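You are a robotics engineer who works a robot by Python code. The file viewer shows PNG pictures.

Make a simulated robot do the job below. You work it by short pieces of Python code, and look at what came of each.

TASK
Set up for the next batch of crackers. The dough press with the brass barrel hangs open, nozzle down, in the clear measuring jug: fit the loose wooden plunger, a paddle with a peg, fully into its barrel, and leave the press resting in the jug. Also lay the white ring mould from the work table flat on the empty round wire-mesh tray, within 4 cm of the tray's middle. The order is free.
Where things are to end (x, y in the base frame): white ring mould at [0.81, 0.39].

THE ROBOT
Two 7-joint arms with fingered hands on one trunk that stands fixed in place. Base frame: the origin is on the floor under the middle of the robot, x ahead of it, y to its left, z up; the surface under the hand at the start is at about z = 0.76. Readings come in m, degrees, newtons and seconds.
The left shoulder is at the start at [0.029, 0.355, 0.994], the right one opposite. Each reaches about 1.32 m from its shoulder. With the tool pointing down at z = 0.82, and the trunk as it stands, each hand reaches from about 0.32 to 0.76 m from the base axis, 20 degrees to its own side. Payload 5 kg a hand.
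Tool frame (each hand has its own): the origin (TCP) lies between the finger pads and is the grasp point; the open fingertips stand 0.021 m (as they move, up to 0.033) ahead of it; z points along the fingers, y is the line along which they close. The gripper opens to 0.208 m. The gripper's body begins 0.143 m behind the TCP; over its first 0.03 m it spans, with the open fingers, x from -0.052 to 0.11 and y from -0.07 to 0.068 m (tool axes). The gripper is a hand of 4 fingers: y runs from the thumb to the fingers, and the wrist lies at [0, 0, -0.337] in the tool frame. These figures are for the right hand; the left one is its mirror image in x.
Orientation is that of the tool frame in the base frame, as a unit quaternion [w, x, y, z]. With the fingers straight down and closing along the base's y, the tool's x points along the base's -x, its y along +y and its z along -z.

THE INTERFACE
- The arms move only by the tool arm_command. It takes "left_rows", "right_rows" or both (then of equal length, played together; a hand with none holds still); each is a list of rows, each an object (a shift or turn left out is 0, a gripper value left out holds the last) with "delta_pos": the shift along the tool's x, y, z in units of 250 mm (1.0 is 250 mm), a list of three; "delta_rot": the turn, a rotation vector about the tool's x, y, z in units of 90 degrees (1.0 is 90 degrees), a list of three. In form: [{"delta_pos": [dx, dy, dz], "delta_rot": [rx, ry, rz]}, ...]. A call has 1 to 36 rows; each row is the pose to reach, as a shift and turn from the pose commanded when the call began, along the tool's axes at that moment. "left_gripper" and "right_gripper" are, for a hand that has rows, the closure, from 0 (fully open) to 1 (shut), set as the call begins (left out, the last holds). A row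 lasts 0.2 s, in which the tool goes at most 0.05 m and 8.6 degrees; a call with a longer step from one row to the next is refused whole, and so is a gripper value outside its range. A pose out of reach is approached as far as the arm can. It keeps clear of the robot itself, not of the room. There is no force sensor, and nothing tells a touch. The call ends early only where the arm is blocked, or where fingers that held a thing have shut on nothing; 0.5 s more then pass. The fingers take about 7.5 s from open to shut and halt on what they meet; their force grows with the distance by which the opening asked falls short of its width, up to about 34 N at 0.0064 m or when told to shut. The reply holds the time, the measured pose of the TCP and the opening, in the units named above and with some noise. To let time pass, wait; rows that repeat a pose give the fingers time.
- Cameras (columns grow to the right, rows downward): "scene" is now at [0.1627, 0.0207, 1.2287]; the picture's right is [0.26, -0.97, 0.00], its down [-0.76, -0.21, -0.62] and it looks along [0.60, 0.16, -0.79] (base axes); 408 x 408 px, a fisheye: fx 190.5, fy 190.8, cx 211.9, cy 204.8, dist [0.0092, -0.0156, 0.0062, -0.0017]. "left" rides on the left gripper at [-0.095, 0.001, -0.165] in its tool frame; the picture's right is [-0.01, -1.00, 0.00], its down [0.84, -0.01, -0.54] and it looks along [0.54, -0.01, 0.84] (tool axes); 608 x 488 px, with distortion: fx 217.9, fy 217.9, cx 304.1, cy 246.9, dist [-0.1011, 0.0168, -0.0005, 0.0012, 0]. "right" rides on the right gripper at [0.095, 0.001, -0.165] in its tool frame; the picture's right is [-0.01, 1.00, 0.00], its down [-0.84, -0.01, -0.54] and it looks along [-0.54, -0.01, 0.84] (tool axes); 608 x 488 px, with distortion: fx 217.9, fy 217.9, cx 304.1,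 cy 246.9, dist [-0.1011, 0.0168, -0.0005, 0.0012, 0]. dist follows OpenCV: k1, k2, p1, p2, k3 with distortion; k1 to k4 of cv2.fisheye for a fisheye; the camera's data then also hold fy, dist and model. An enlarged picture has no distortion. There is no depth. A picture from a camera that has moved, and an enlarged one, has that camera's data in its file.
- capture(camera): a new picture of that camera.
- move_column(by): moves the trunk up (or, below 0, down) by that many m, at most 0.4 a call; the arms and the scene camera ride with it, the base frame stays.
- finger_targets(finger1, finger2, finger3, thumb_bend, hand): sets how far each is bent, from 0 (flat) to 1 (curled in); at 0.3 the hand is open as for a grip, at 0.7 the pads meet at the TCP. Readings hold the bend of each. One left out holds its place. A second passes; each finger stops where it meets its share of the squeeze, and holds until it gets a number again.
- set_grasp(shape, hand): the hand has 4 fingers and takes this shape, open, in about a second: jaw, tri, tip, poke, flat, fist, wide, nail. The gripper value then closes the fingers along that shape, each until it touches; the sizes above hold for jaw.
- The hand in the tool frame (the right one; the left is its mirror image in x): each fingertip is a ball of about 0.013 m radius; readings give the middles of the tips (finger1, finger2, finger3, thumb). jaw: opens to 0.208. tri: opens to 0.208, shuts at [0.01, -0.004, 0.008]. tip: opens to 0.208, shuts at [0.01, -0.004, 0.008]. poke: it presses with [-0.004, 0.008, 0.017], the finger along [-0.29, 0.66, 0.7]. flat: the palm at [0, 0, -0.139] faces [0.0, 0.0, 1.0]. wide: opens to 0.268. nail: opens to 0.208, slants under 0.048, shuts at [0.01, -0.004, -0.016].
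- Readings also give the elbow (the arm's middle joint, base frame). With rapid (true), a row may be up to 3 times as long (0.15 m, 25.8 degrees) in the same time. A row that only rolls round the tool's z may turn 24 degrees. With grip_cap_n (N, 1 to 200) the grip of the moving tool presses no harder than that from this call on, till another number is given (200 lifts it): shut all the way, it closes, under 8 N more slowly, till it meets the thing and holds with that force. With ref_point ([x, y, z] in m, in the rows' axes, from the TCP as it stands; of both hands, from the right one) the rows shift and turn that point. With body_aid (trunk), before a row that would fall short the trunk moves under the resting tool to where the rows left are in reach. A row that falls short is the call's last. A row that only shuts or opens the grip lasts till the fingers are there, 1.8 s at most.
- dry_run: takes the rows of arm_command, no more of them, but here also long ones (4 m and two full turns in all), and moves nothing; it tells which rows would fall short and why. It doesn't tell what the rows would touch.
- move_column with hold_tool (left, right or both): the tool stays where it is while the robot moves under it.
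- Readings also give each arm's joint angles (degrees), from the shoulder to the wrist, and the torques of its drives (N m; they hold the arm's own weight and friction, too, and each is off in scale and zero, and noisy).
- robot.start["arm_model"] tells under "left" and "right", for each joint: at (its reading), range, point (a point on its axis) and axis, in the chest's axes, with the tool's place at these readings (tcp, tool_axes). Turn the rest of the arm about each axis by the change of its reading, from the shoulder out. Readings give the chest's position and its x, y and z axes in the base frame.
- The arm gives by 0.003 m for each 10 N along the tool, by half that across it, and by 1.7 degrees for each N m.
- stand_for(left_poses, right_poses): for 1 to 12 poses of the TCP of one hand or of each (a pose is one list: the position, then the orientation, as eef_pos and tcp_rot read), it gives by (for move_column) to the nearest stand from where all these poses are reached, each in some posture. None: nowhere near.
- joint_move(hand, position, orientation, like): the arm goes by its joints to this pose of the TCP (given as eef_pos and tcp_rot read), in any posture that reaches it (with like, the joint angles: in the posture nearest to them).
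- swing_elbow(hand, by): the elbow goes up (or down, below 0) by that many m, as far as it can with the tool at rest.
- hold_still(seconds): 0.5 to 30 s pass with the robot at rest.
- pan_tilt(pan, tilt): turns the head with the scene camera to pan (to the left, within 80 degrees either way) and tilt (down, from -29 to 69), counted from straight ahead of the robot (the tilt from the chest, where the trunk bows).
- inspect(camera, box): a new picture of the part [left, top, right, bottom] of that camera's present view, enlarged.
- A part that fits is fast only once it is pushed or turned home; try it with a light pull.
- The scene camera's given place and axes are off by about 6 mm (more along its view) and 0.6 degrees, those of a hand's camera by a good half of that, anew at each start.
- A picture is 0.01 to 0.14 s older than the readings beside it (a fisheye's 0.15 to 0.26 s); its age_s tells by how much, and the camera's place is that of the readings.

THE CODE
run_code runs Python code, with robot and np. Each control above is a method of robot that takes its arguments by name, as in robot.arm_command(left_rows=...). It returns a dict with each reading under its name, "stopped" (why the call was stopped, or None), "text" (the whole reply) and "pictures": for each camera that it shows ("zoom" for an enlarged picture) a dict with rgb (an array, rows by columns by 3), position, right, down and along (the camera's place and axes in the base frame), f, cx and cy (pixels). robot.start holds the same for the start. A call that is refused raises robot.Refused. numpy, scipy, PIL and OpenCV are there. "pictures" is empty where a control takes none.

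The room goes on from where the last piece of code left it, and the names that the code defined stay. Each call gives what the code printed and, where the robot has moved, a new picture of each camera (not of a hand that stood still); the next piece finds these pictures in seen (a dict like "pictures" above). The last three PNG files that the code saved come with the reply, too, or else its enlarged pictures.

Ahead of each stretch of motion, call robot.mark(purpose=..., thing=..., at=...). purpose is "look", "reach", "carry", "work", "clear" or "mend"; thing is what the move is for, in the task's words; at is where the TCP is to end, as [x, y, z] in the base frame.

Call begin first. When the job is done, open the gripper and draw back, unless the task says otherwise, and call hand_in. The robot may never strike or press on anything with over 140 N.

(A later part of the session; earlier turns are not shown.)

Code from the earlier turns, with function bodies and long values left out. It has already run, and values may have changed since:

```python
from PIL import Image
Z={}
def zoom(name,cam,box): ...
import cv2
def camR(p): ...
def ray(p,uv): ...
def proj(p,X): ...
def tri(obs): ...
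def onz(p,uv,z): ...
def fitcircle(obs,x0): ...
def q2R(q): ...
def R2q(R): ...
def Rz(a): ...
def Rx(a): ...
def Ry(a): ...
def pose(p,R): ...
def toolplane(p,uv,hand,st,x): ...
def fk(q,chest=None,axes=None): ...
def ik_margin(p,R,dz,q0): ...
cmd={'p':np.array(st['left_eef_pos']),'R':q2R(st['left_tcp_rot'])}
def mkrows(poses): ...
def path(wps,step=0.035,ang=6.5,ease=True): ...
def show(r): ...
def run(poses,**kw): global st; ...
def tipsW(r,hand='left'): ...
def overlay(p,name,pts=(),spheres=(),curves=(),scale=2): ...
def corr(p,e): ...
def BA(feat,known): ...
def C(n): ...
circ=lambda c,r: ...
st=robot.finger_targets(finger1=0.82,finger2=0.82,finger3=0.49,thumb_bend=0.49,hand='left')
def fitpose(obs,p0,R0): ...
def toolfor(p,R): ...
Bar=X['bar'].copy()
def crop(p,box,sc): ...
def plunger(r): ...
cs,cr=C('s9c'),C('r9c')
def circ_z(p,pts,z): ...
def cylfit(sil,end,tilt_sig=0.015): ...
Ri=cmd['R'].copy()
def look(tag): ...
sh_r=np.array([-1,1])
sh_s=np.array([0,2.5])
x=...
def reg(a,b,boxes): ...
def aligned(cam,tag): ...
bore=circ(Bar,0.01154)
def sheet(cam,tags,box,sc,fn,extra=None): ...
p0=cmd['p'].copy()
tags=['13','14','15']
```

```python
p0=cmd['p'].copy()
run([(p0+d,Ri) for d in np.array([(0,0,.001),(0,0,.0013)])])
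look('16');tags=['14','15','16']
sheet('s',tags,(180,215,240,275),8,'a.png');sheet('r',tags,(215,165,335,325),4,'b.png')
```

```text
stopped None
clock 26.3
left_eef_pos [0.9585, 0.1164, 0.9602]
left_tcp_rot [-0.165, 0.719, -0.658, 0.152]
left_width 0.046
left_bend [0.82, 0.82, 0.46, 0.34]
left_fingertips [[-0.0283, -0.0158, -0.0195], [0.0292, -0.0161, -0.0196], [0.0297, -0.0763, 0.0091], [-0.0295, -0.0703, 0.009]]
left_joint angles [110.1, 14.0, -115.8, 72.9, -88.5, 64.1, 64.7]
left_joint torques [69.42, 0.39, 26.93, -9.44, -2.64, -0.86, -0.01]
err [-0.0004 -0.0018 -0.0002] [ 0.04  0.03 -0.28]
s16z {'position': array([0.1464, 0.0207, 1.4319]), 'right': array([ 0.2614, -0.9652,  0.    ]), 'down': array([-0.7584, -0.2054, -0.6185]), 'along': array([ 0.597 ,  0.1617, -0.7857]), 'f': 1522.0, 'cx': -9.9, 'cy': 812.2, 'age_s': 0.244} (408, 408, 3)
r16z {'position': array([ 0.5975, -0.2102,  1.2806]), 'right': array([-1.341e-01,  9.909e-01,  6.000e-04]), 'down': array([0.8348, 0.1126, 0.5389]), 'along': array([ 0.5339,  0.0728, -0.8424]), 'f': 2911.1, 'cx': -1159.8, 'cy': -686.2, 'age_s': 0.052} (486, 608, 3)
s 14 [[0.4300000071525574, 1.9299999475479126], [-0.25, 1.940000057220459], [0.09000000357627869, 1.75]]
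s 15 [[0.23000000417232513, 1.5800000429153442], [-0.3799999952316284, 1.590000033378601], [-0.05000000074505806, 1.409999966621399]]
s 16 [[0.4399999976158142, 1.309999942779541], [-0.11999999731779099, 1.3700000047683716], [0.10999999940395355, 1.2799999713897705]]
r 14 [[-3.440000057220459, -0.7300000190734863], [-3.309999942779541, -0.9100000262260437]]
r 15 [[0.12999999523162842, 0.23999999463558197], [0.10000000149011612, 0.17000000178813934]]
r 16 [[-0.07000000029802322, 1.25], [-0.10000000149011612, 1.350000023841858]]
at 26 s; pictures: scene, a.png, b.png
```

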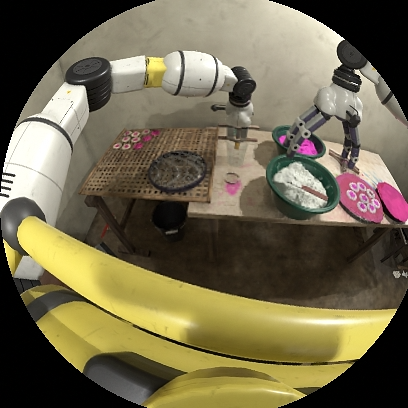

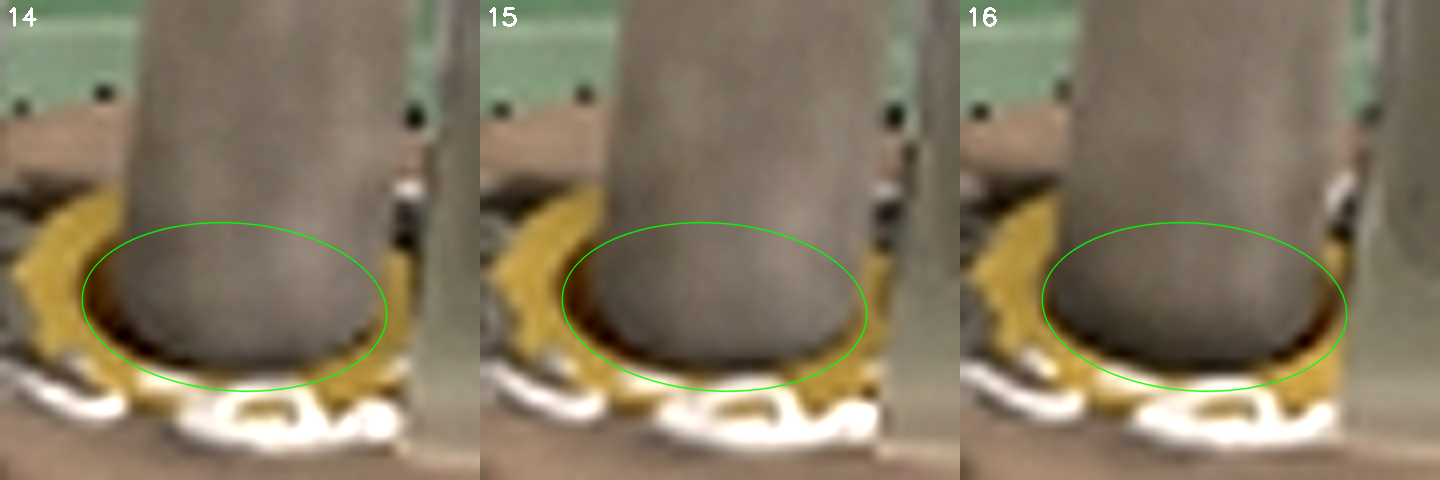

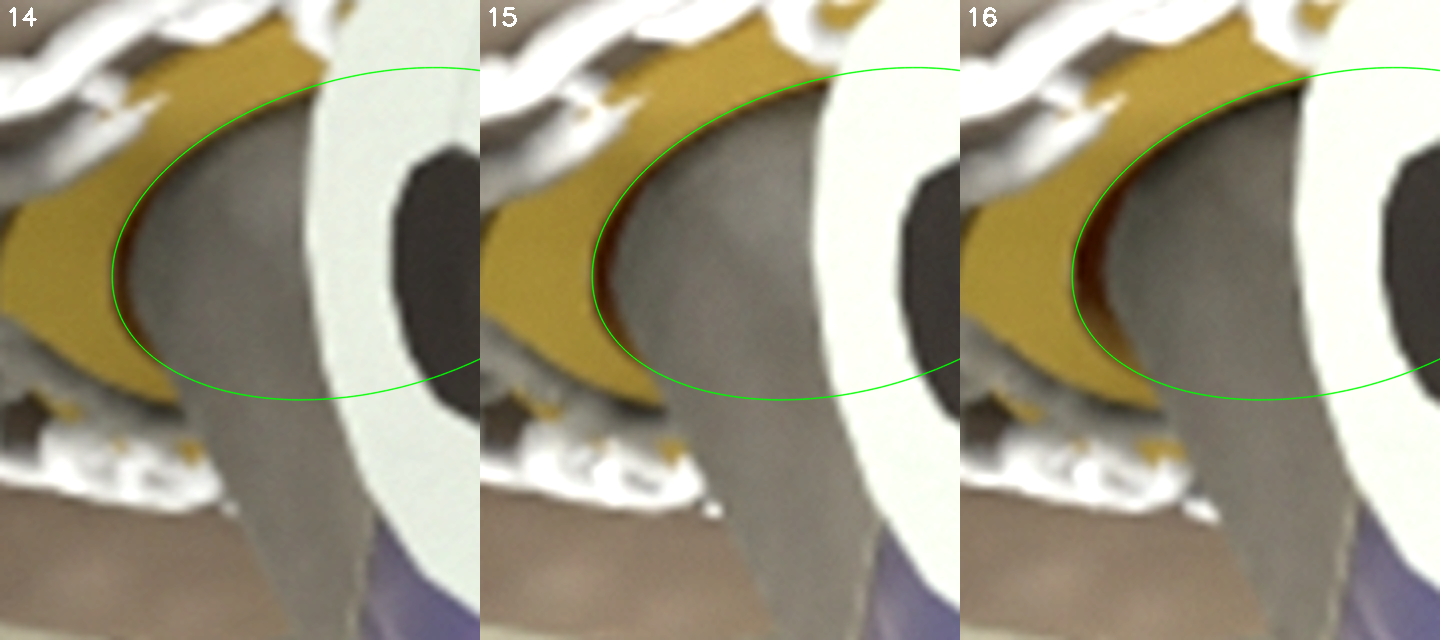

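```python
p0=cmd['p'].copy();pin=p0.copy()
robot.mark(purpose='work',thing='wooden plunger into the barrel',at=(p0+[0,0,-.052]).round(3).tolist())
run([(p0+d,Ri) for d in np.array([(0,0,-.002),(-.0002,-.0002,-.005),(-.0004,-.0004,-.008)])])
look('17')
```

```text
stopped None
clock 27.1
left_eef_pos [0.9581, 0.1177, 0.9519]
left_tcp_rot [-0.164, 0.72, -0.658, 0.151]
left_width 0.046
left_bend [0.82, 0.82, 0.46, 0.34]
left_fingertips [[-0.0283, -0.0158, -0.0195], [0.0292, -0.0161, -0.0196], [0.0297, -0.0763, 0.0091], [-0.0295, -0.0703, 0.009]]
left_joint angles [109.7, 14.0, -116.0, 73.0, -88.9, 63.8, 65.0]
left_joint torques [70.45, 1.63, 26.86, -8.78, -2.54, -1.11, 0.04]
err [-0.0004 -0.0001 -0.0005] [ 0.01  0.2  -0.2 ]
s17z {'position': array([0.1467, 0.0207, 1.4319]), 'right': array([ 0.2614, -0.9652,  0.    ]), 'down': array([-0.7586, -0.2054, -0.6184]), 'along': array([ 0.5969,  0.1616, -0.7859]), 'f': 1522.0, 'cx': -9.9, 'cy': 812.2, 'age_s': 0.227} (408, 408, 3)
r17z {'position': array([ 0.5977, -0.2102,  1.2804]), 'right': array([-1.34e-01,  9.91e-01,  7.00e-04]), 'down': array([0.8348, 0.1125, 0.539 ]), 'along': array([ 0.534 ,  0.0729, -0.8423]), 'f': 2911.1, 'cx': -1159.8, 'cy': -686.2, 'age_s': 0.035} (486, 608, 3)
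at 27 s; pictures: scene, left, a.png, b.png
```

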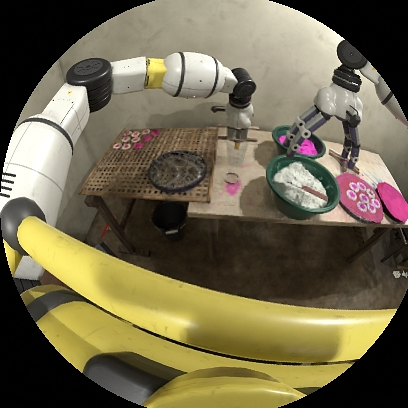

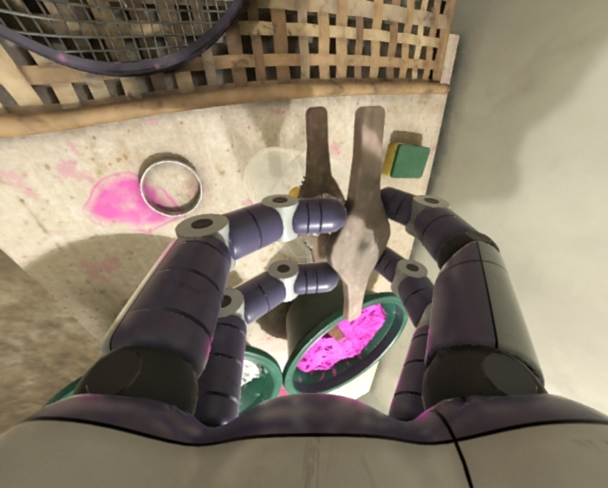

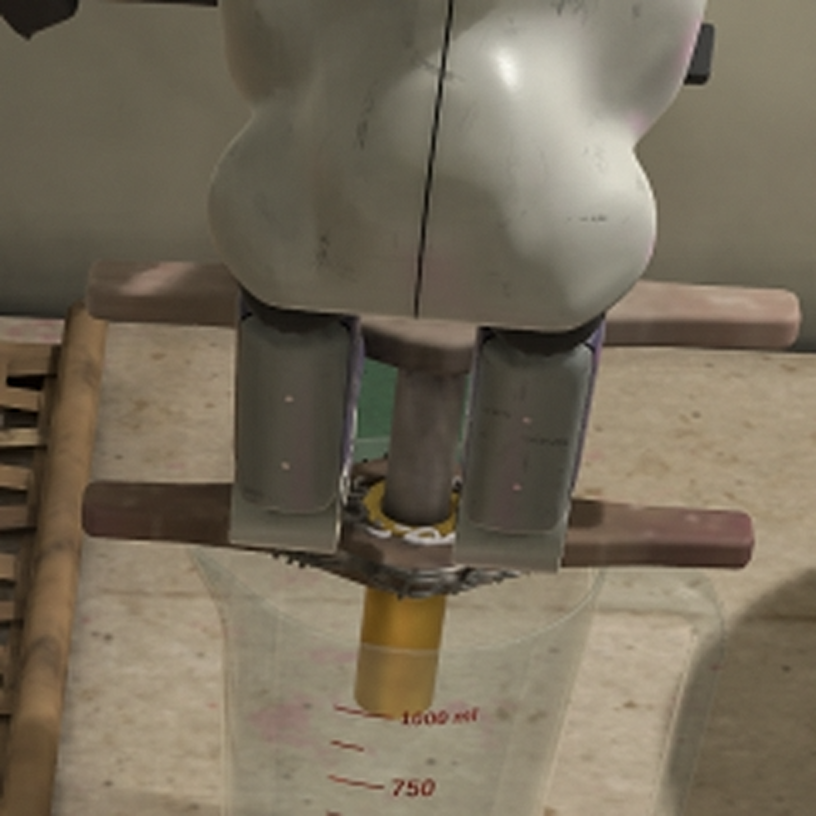

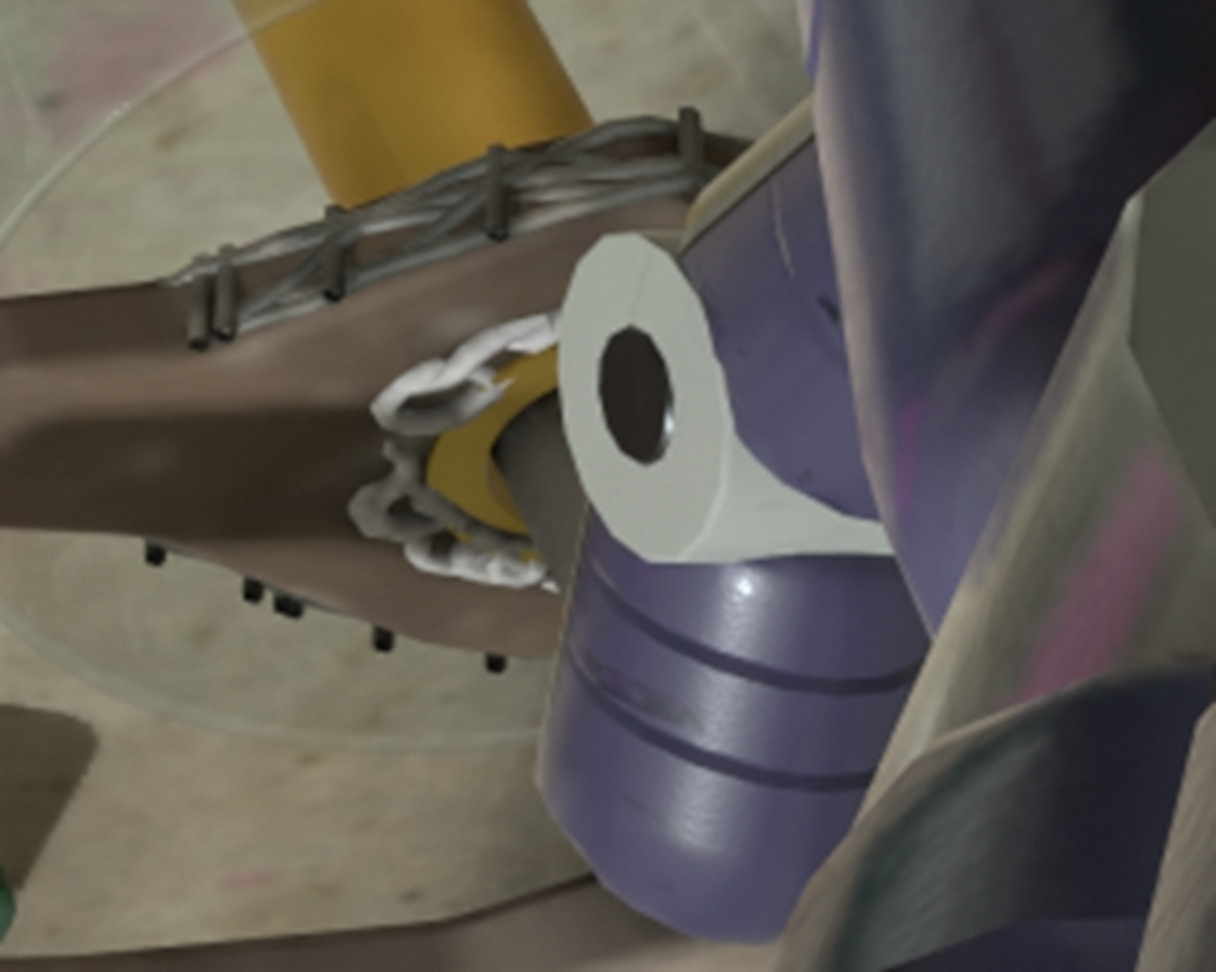

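```python
p0=cmd['p'].copy()
run([(p0+d,Ri) for d in np.array([(-.0002,-.0003,-.003),(-.0004,-.0006,-.008),(-.0006,-.0008,-.014),(-.0007,-.001,-.020)])])
if st['left_joint torques'][0]>66.5 and st['left_eef_pos'][2]-cmd['p'][2]<0.002:
    run([(p0+d,Ri) for d in np.array([(-.0008,-.001,-.026),(-.0009,-.0011,-.032),(-.001,-.0011,-.038),(-.001,-.0011,-.042)])])
print(tipsW(st).round(4),plunger(st)[0])
look('18');zoom('l18','left',[260,90,440,330]);Image.fromarray(Z['l18']['rgb']).save('c.png')
```

```text
stopped None
clock 28.4
left_eef_pos [0.9555, 0.1156, 0.932]
left_tcp_rot [-0.165, 0.719, -0.658, 0.152]
left_width 0.046
left_bend [0.82, 0.82, 0.46, 0.34]
left_fingertips [[-0.0283, -0.0158, -0.0195], [0.0292, -0.0161, -0.0196], [0.0297, -0.0763, 0.0091], [-0.0295, -0.0703, 0.009]]
left_joint angles [108.6, 13.9, -116.6, 73.6, -90.1, 62.7, 66.3]
left_joint torques [70.52, 0.23, 28.25, -9.31, -2.49, -1.1, -0.01]
err [-0.0023 -0.0012 -0.0004] [ 0.04  0.03 -0.28]
stopped None
clock 29.5
left_eef_pos [0.957, 0.1143, 0.9096]
left_tcp_rot [-0.165, 0.719, -0.658, 0.152]
left_width 0.046
left_bend [0.82, 0.82, 0.46, 0.34]
left_fingertips [[-0.0283, -0.0158, -0.0195], [0.0292, -0.0161, -0.0196], [0.0297, -0.0763, 0.0091], [-0.0295, -0.0703, 0.009]]
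left_joint angles [107.3, 13.8, -117.1, 73.7, -91.3, 61.7, 67.2]
left_joint torques [69.74, 1.0, 26.56, -8.88, -2.47, -1.04, 0.08]
err [-0.0005 -0.0024 -0.0008] [ 0.04  0.03 -0.28]
[[0.9602 0.143  0.934 ]
 [0.9655 0.0858 0.9343]
 [1.0319 0.0911 0.9348]
 [1.0213 0.1496 0.9322]] [0.99597152 0.11424771 0.93642404]
s18z {'position': array([0.1466, 0.0207, 1.4319]), 'right': array([ 0.2613, -0.9652,  0.    ]), 'down': array([-0.7586, -0.2054, -0.6184]), 'along': array([ 0.5969,  0.1616, -0.7859]), 'f': 1522.0, 'cx': -9.9, 'cy': 812.2, 'age_s': 0.226} (408, 408, 3)
r18z {'position': array([ 0.5977, -0.2102,  1.2804]), 'right': array([-1.34e-01,  9.91e-01,  6.00e-04]), 'down': array([0.8348, 0.1125, 0.539 ]), 'along': array([ 0.5341,  0.0728, -0.8423]), 'f': 2911.1, 'cx': -1159.8, 'cy': -686.2, 'age_s': 0.034} (486, 608, 3)
l18 {'position': array([0.8745, 0.2031, 1.0568]), 'right': array([0.8951, 0.0949, 0.4358]), 'down': array([-0.1493, -0.857 ,  0.4932]), 'along': array([ 0.4202, -0.5065, -0.7528]), 'f': 408.2, 'cx': 208.7, 'cy': 321.7, 'age_s': 0.044} (486, 608, 3)
at 30 s; pictures: scene, left, a.png, b.png, c.png
```

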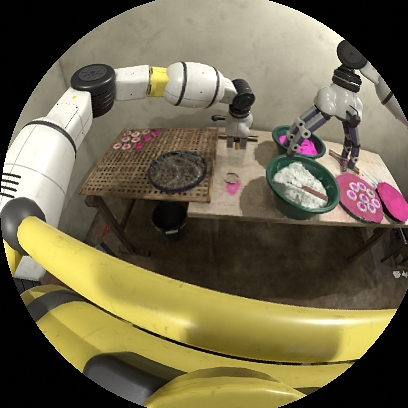

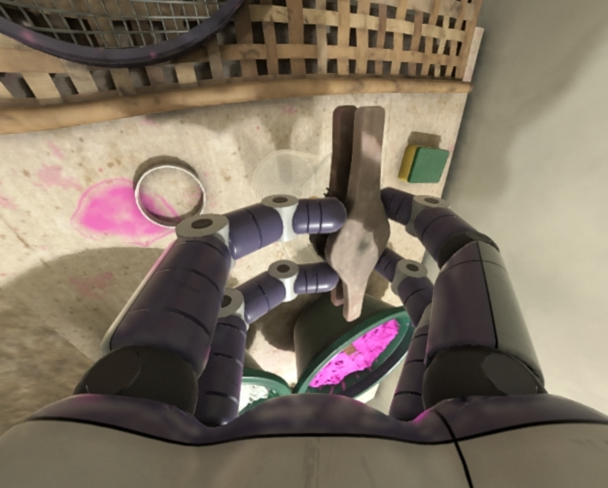

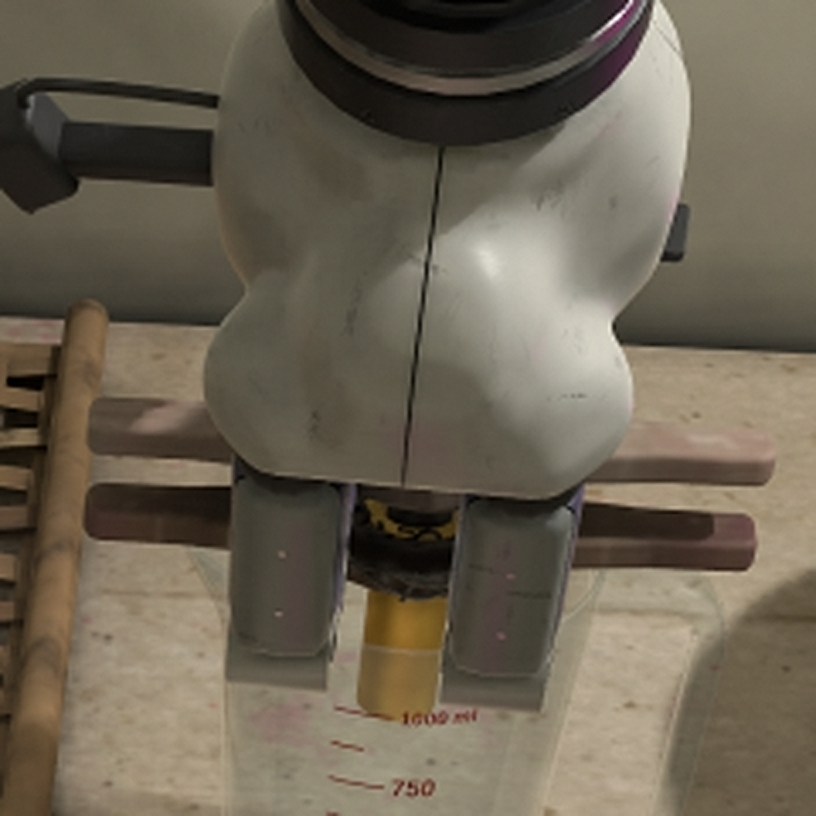

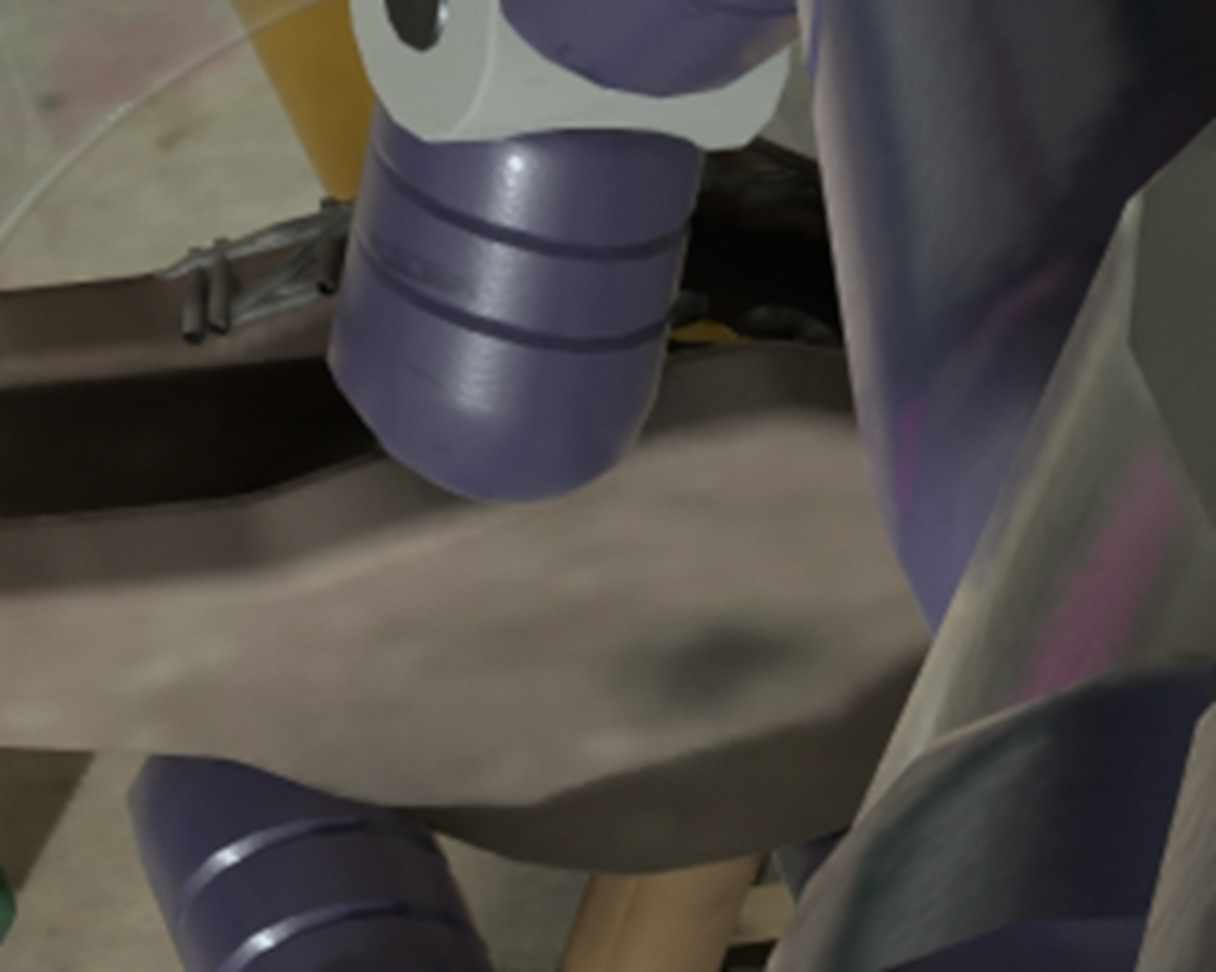

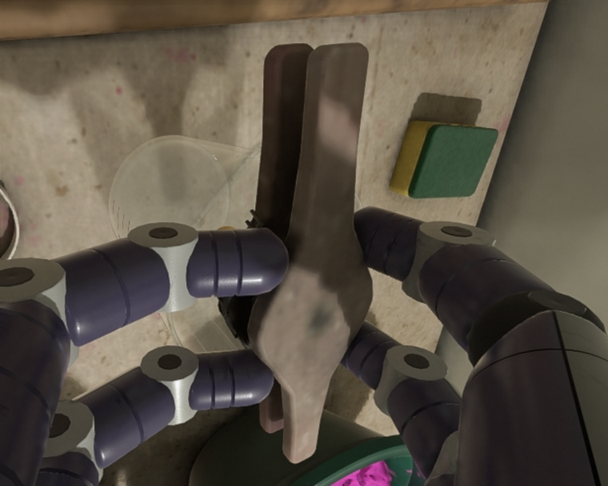

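```python
p0=cmd['p'].copy()
run([(p0+d,Ri) for d in np.array([(0,.0002,-.003),(0,.0003,-.005)])])
robot.mark(purpose='clear',thing='wooden plunger',at=(cmd['p']+[-.006,0,.025]).round(3).tolist())
st=robot.finger_targets(finger3=0.38,thumb_bend=0.38,hand='left');show(st);print(tipsW(st).round(4))
look('19');zoom('l19','left',[260,90,440,330]);Image.fromarray(Z['l19']['rgb']).save('c.png')
```

```text
stopped None
clock 30.2
left_eef_pos [0.9564, 0.115, 0.906]
left_tcp_rot [-0.165, 0.719, -0.658, 0.152]
left_width 0.046
left_bend [0.82, 0.82, 0.46, 0.34]
left_fingertips [[-0.0283, -0.0158, -0.0195], [0.0292, -0.0161, -0.0196], [0.0297, -0.0763, 0.0091], [-0.0295, -0.0703, 0.009]]
left_joint angles [107.1, 13.9, -117.2, 73.8, -91.6, 61.4, 67.3]
left_joint torques [70.68, 0.95, 27.42, -7.85, -2.7, -0.98, 0.09]
err [-0.0011 -0.002   0.0006] [ 0.04  0.03 -0.28]
stopped None
clock 31.5
left_eef_pos [0.9565, 0.1149, 0.9059]
left_tcp_rot [-0.165, 0.719, -0.658, 0.152]
left_width 0.0542
left_bend [0.83, 0.83, 0.39, 0.39]
left_fingertips [[-0.0288, -0.0192, -0.0215], [0.0288, -0.0189, -0.0211], [0.0281, -0.0936, 0.0099], [-0.0285, -0.0822, 0.007]]
left_joint angles [107.1, 13.9, -117.2, 73.9, -91.6, 61.4, 67.4]
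left_joint torques [70.29, -0.5, 27.25, -9.33, -2.62, -0.86, 0.01]
[[0.9618 0.1443 0.9336]
 [0.9668 0.0869 0.9332]
 [1.0471 0.0948 0.938 ]
 [1.0307 0.1501 0.9355]]
s19z {'position': array([0.1466, 0.0207, 1.4319]), 'right': array([ 0.2613, -0.9652,  0.    ]), 'down': array([-0.7585, -0.2054, -0.6184]), 'along': array([ 0.5969,  0.1616, -0.7858]), 'f': 1522.0, 'cx': -9.9, 'cy': 812.2, 'age_s': 0.241} (408, 408, 3)
r19z {'position': array([ 0.5977, -0.2103,  1.2804]), 'right': array([-1.34e-01,  9.91e-01,  7.00e-04]), 'down': array([0.8348, 0.1124, 0.539 ]), 'along': array([ 0.5341,  0.0729, -0.8423]), 'f': 2911.1, 'cx': -1159.8, 'cy': -686.2, 'age_s': 0.049} (486, 608, 3)
l19 {'position': array([0.8768, 0.2041, 1.0529]), 'right': array([0.8951, 0.0955, 0.4355]), 'down': array([-0.1489, -0.8566,  0.494 ]), 'along': array([ 0.4202, -0.507 , -0.7526]), 'f': 408.2, 'cx': 208.7, 'cy': 321.7, 'age_s': 0.027} (486, 608, 3)
at 31 s; pictures: scene, left, a.png, b.png, c.png
```

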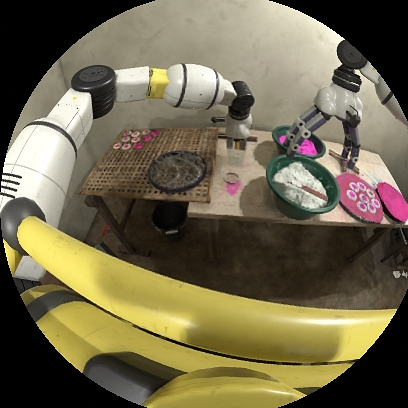

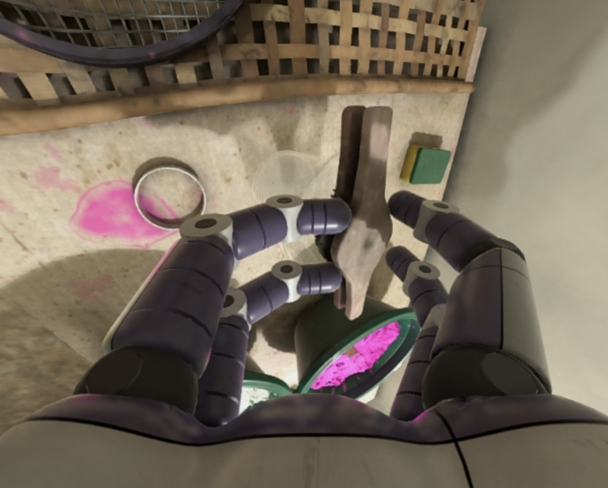

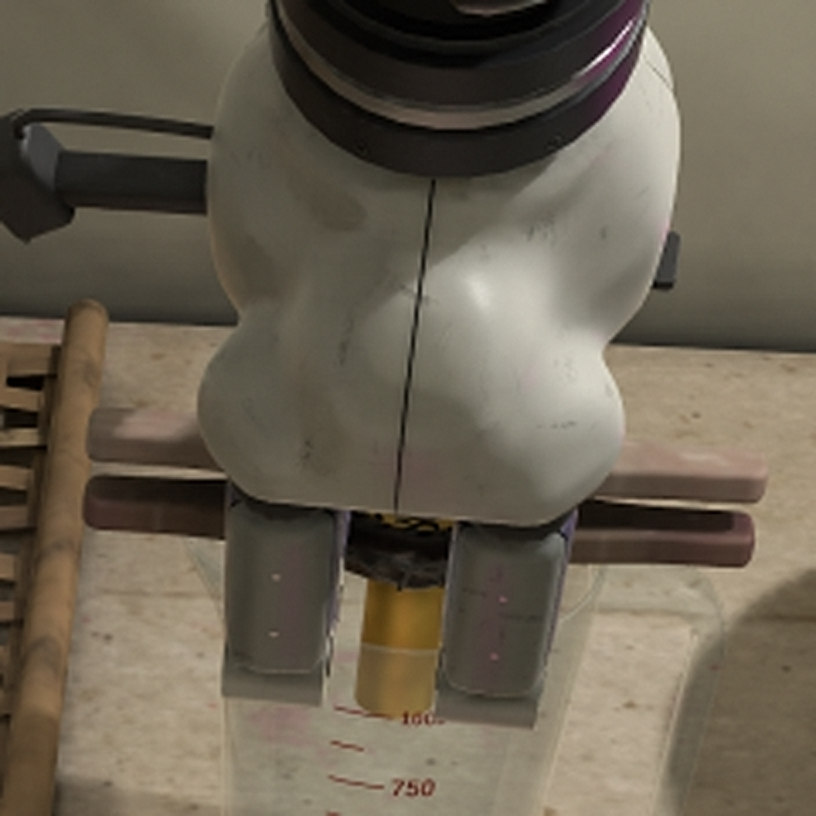

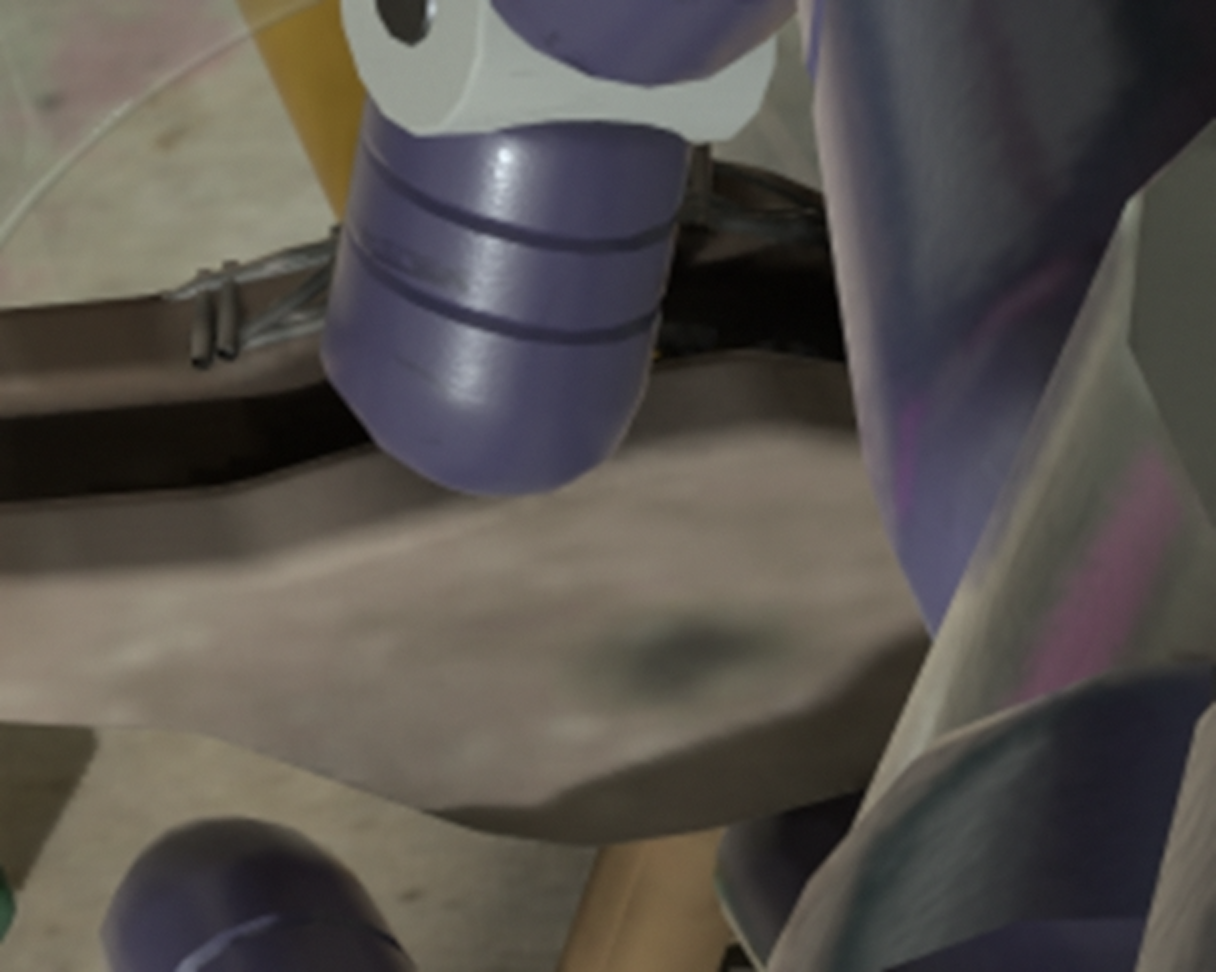

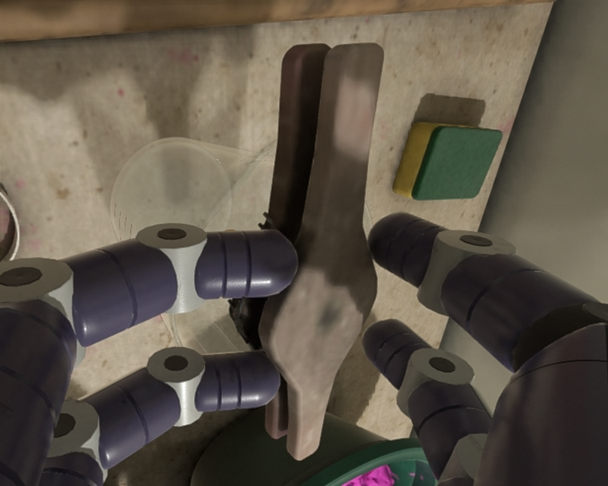

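```python
PP=Rz(100.7);p0=cmd['p'].copy()
run([(p0+PP@d,Ri) for d in np.array([(0,.003,0),(0,.0055,0),(0,.006,.004),(0,.008,.012),(0,.014,.018)])])
print(((tipsW(st)-Bar)@PP).round(4))
look('20');zoom('l20','left',[260,90,440,330]);Image.fromarray(Z['l20']['rgb']).save('c.png')
```

```text
stopped None
clock 33.0
left_eef_pos [0.9435, 0.1129, 0.9224]
left_tcp_rot [-0.165, 0.719, -0.658, 0.152]
left_width 0.0542
left_bend [0.83, 0.83, 0.39, 0.39]
left_fingertips [[-0.0288, -0.0192, -0.0215], [0.0288, -0.0189, -0.0211], [0.0292, -0.0938, 0.0102], [-0.0285, -0.0822, 0.007]]
left_joint angles [109.2, 14.4, -117.6, 76.4, -90.7, 61.9, 68.7]
left_joint torques [69.32, 1.1, 27.48, -8.85, -2.61, -0.87, -0.02]
err [-0.0002 -0.0015 -0.001 ] [ 0.04  0.03 -0.28]
[[ 0.0323  0.0397  0.0369]
 [-0.025   0.0455  0.0365]
 [-0.0334 -0.0351  0.0411]
 [ 0.0252 -0.029   0.0388]]
s20z {'position': array([0.1469, 0.0208, 1.4313]), 'right': array([ 0.2614, -0.9652,  0.    ]), 'down': array([-0.7587, -0.2055, -0.6182]), 'along': array([ 0.5967,  0.1616, -0.786 ]), 'f': 1522.0, 'cx': -9.9, 'cy': 812.2, 'age_s': 0.241} (408, 408, 3)
r20z {'position': array([ 0.5979, -0.2101,  1.2803]), 'right': array([-1.34e-01,  9.91e-01,  8.00e-04]), 'down': array([0.8348, 0.1124, 0.5389]), 'along': array([ 0.534 ,  0.073 , -0.8423]), 'f': 2911.1, 'cx': -1159.8, 'cy': -686.2, 'age_s': 0.048} (486, 608, 3)
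l20 {'position': array([0.8618, 0.2032, 1.0713]), 'right': array([0.8945, 0.0958, 0.4367]), 'down': array([-0.1491, -0.8569,  0.4934]), 'along': array([ 0.4215, -0.5064, -0.7523]), 'f': 408.2, 'cx': 208.7, 'cy': 321.7, 'age_s': 0.026} (486, 608, 3)
at 33 s; pictures: scene, left, a.png, b.png, c.png
```

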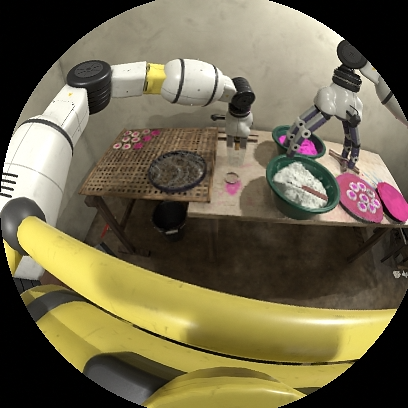

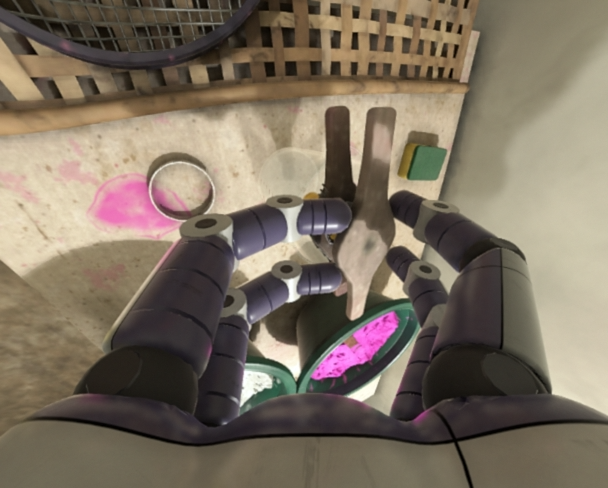

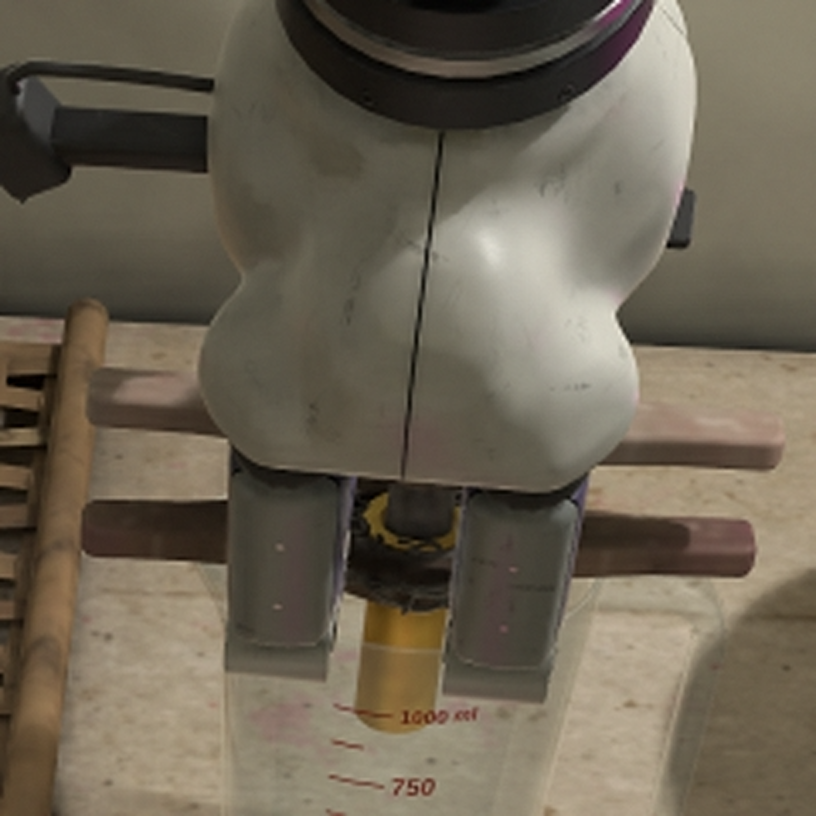

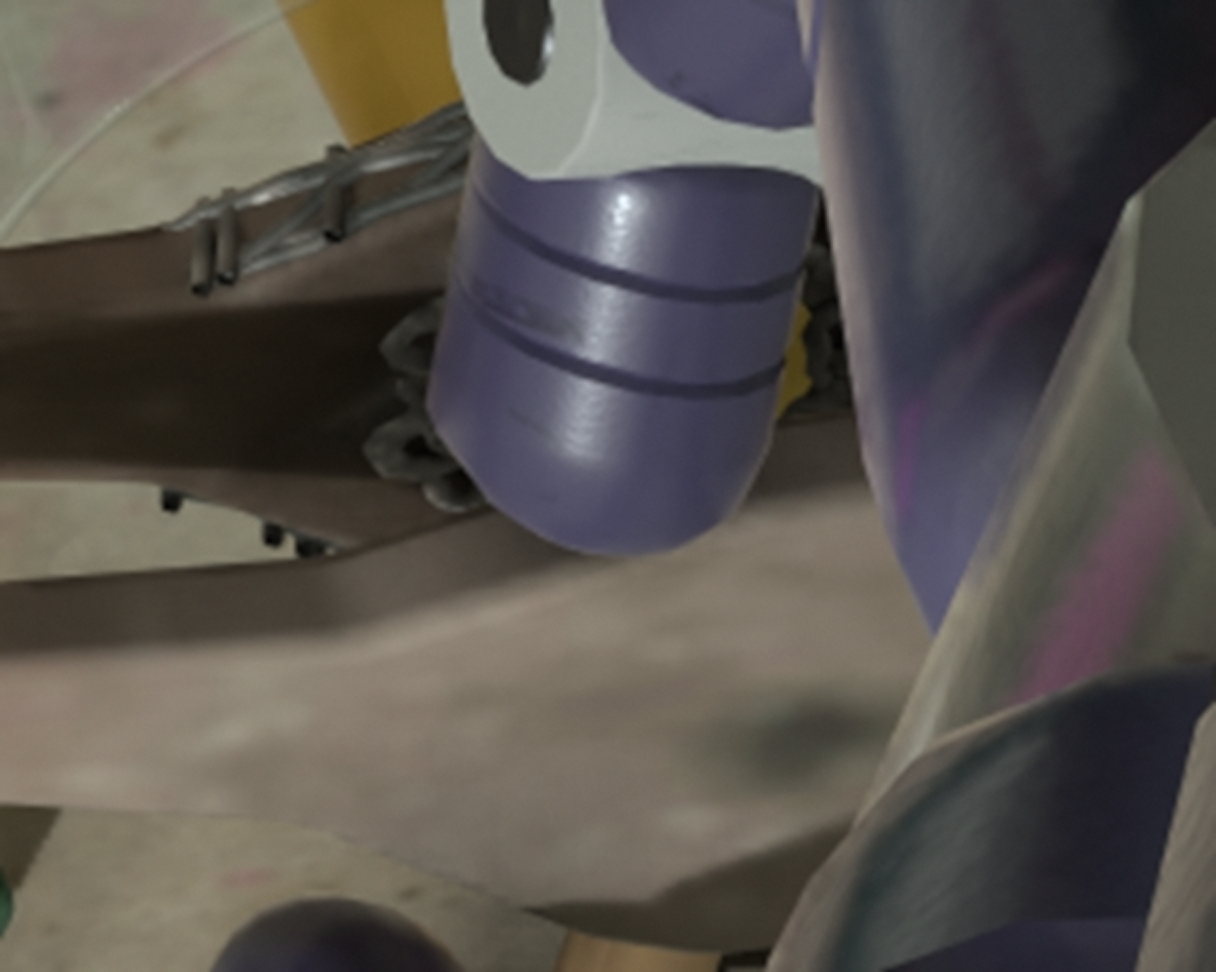

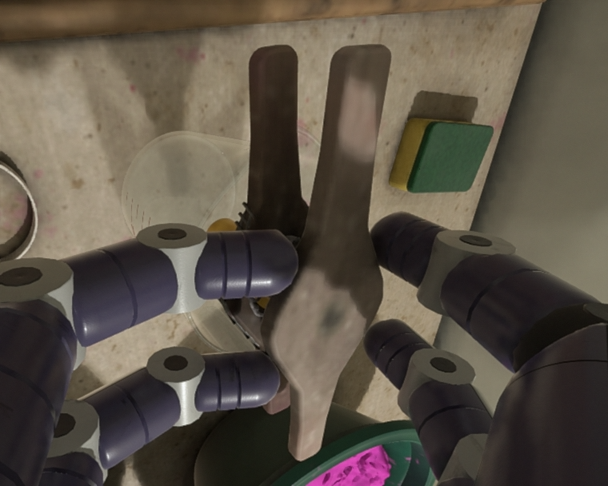

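```python
print(onz(cr,(198,340),0.913),onz(cr,(203,288),0.913),onz(cr,(253,593),0.913),onz(cr,(274,538),0.913))
print(onz(cs,(86,492),0.913),onz(cs,(84,510),0.913),onz(cs,(750,520),0.913),onz(cs,(752,529),0.913))
zoom('l20b','left',[310,180,410,300]);zoom('s20b','scene',[214,122,260,168]);zoom('r20b','right',[375,285,445,355])
```

```text
[0.9852 0.0743 0.913 ] [0.9785 0.0723 0.913 ] [1.0184 0.0924 0.913 ] [1.0106 0.0915 0.913 ]
[0.9752 0.2176 0.913 ] [0.9655 0.2157 0.913 ] [1.013  0.0197 0.913 ] [1.0082 0.0185 0.913 ]
l20b {'position': array([0.8618, 0.2032, 1.0713]), 'right': array([0.8945, 0.0958, 0.4367]), 'down': array([-0.1491, -0.8569,  0.4934]), 'along': array([ 0.4215, -0.5064, -0.7523]), 'f': 856.2, 'cx': 77.4, 'cy': 271.3, 'age_s': 0.026} (486, 608, 3)
s20b {'position': array([0.1469, 0.0208, 1.4313]), 'right': array([ 0.2614, -0.9652,  0.    ]), 'down': array([-0.7587, -0.2055, -0.6182]), 'along': array([ 0.5967,  0.1616, -0.786 ]), 'f': 1463.5, 'cx': -6.0, 'cy': 693.2, 'age_s': 0.241} (408, 408, 3)
r20b {'position': array([ 0.5979, -0.2101,  1.2803]), 'right': array([-1.34e-01,  9.91e-01,  8.00e-04]), 'down': array([0.8348, 0.1124, 0.5389]), 'along': array([ 0.534 ,  0.073 , -0.8423]), 'f': 1372.5, 'cx': -396.4, 'cy': -243.3, 'age_s': 0.048} (486, 608, 3)
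at 33 s; pictures: 134_zoom.png, 135_zoom.png, 136_zoom.png
```

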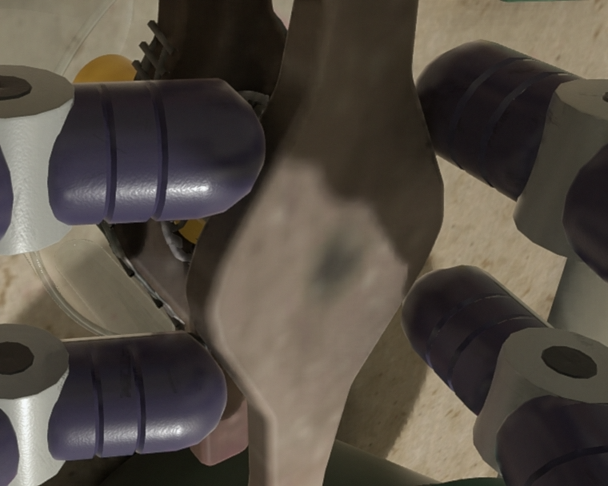

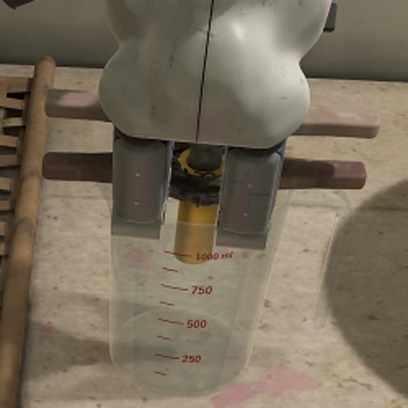

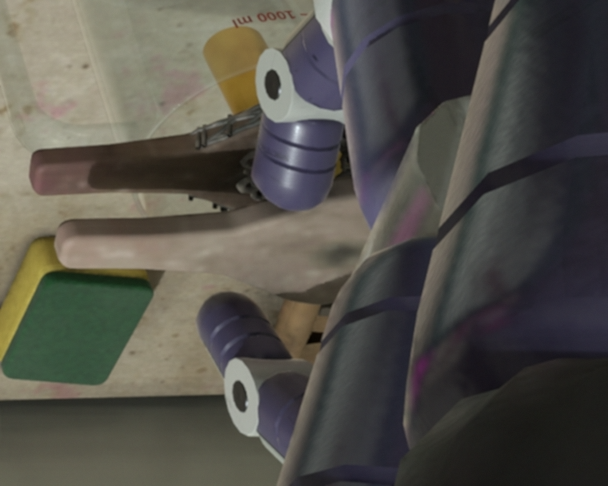

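```python
p0=cmd['p'].copy()
robot.mark(purpose='mend',thing='wooden plunger still caught between the fingers',at=(p0+PP@[0,-.005,-.019]).round(3).tolist())
run([(p0+PP@d,Ri) for d in np.array([(0,-.002,-.003),(0,-.004,-.009),(0,-.005,-.015),(0,-.005,-.019)])])
st=robot.finger_targets(finger3=0.30,thumb_bend=0.30,hand='left');show(st)
print(((tipsW(st)-Bar)@PP).round(4))
look('21');zoom('l21','left',[260,90,440,330]);Image.fromarray(Z['l21']['rgb']).save('c.png')
```

```text
stopped None
clock 34.2
left_eef_pos [0.9473, 0.1142, 0.9032]
left_tcp_rot [-0.165, 0.719, -0.658, 0.152]
left_width 0.0542
left_bend [0.83, 0.83, 0.39, 0.39]
left_fingertips [[-0.0288, -0.0192, -0.0215], [0.0288, -0.0189, -0.0211], [0.0292, -0.0938, 0.0102], [-0.0285, -0.0822, 0.007]]
left_joint angles [107.8, 14.1, -117.9, 75.5, -91.6, 61.0, 68.7]
left_joint torques [68.6, 2.61, 26.15, -8.26, -2.66, -1.04, 0.06]
err [-0.0013 -0.0012 -0.0012] [ 0.04  0.03 -0.28]
stopped None
clock 35.5
left_eef_pos [0.9471, 0.1141, 0.9029]
left_tcp_rot [-0.165, 0.719, -0.658, 0.152]
left_width 0.0668
left_bend [0.83, 0.83, 0.35, 0.34]
left_fingertips [[-0.0288, -0.0192, -0.0215], [0.0288, -0.0189, -0.0211], [0.0283, -0.1043, 0.0097], [-0.0285, -0.0939, 0.0119]]
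left_joint angles [107.8, 14.1, -117.9, 75.5, -91.6, 61.0, 68.7]
left_joint torques [69.67, 1.46, 26.03, -9.66, -2.58, -0.91, 0.04]
[[ 0.0328  0.036   0.0174]
 [-0.0245  0.0417  0.017 ]
 [-0.0329 -0.0481  0.0266]
 [ 0.0244 -0.0454  0.02  ]]
s21z {'position': array([0.1466, 0.0207, 1.4313]), 'right': array([ 0.2613, -0.9652,  0.    ]), 'down': array([-0.7585, -0.2054, -0.6184]), 'along': array([ 0.5969,  0.1616, -0.7858]), 'f': 1522.0, 'cx': -9.9, 'cy': 812.2, 'age_s': 0.239} (408, 408, 3)
r21z {'position': array([ 0.5977, -0.2103,  1.2804]), 'right': array([-1.34e-01,  9.91e-01,  7.00e-04]), 'down': array([0.8348, 0.1125, 0.539 ]), 'along': array([ 0.5341,  0.0729, -0.8423]), 'f': 2911.1, 'cx': -1159.8, 'cy': -686.2, 'age_s': 0.047} (486, 608, 3)
l21 {'position': array([0.8666, 0.2019, 1.0524]), 'right': array([0.8949, 0.0957, 0.4357]), 'down': array([-0.1486, -0.8569,  0.4936]), 'along': array([ 0.4206, -0.5065, -0.7528]), 'f': 408.2, 'cx': 208.7, 'cy': 321.7, 'age_s': 0.025} (486, 608, 3)
at 35 s; pictures: scene, left, a.png, b.png, c.png
```

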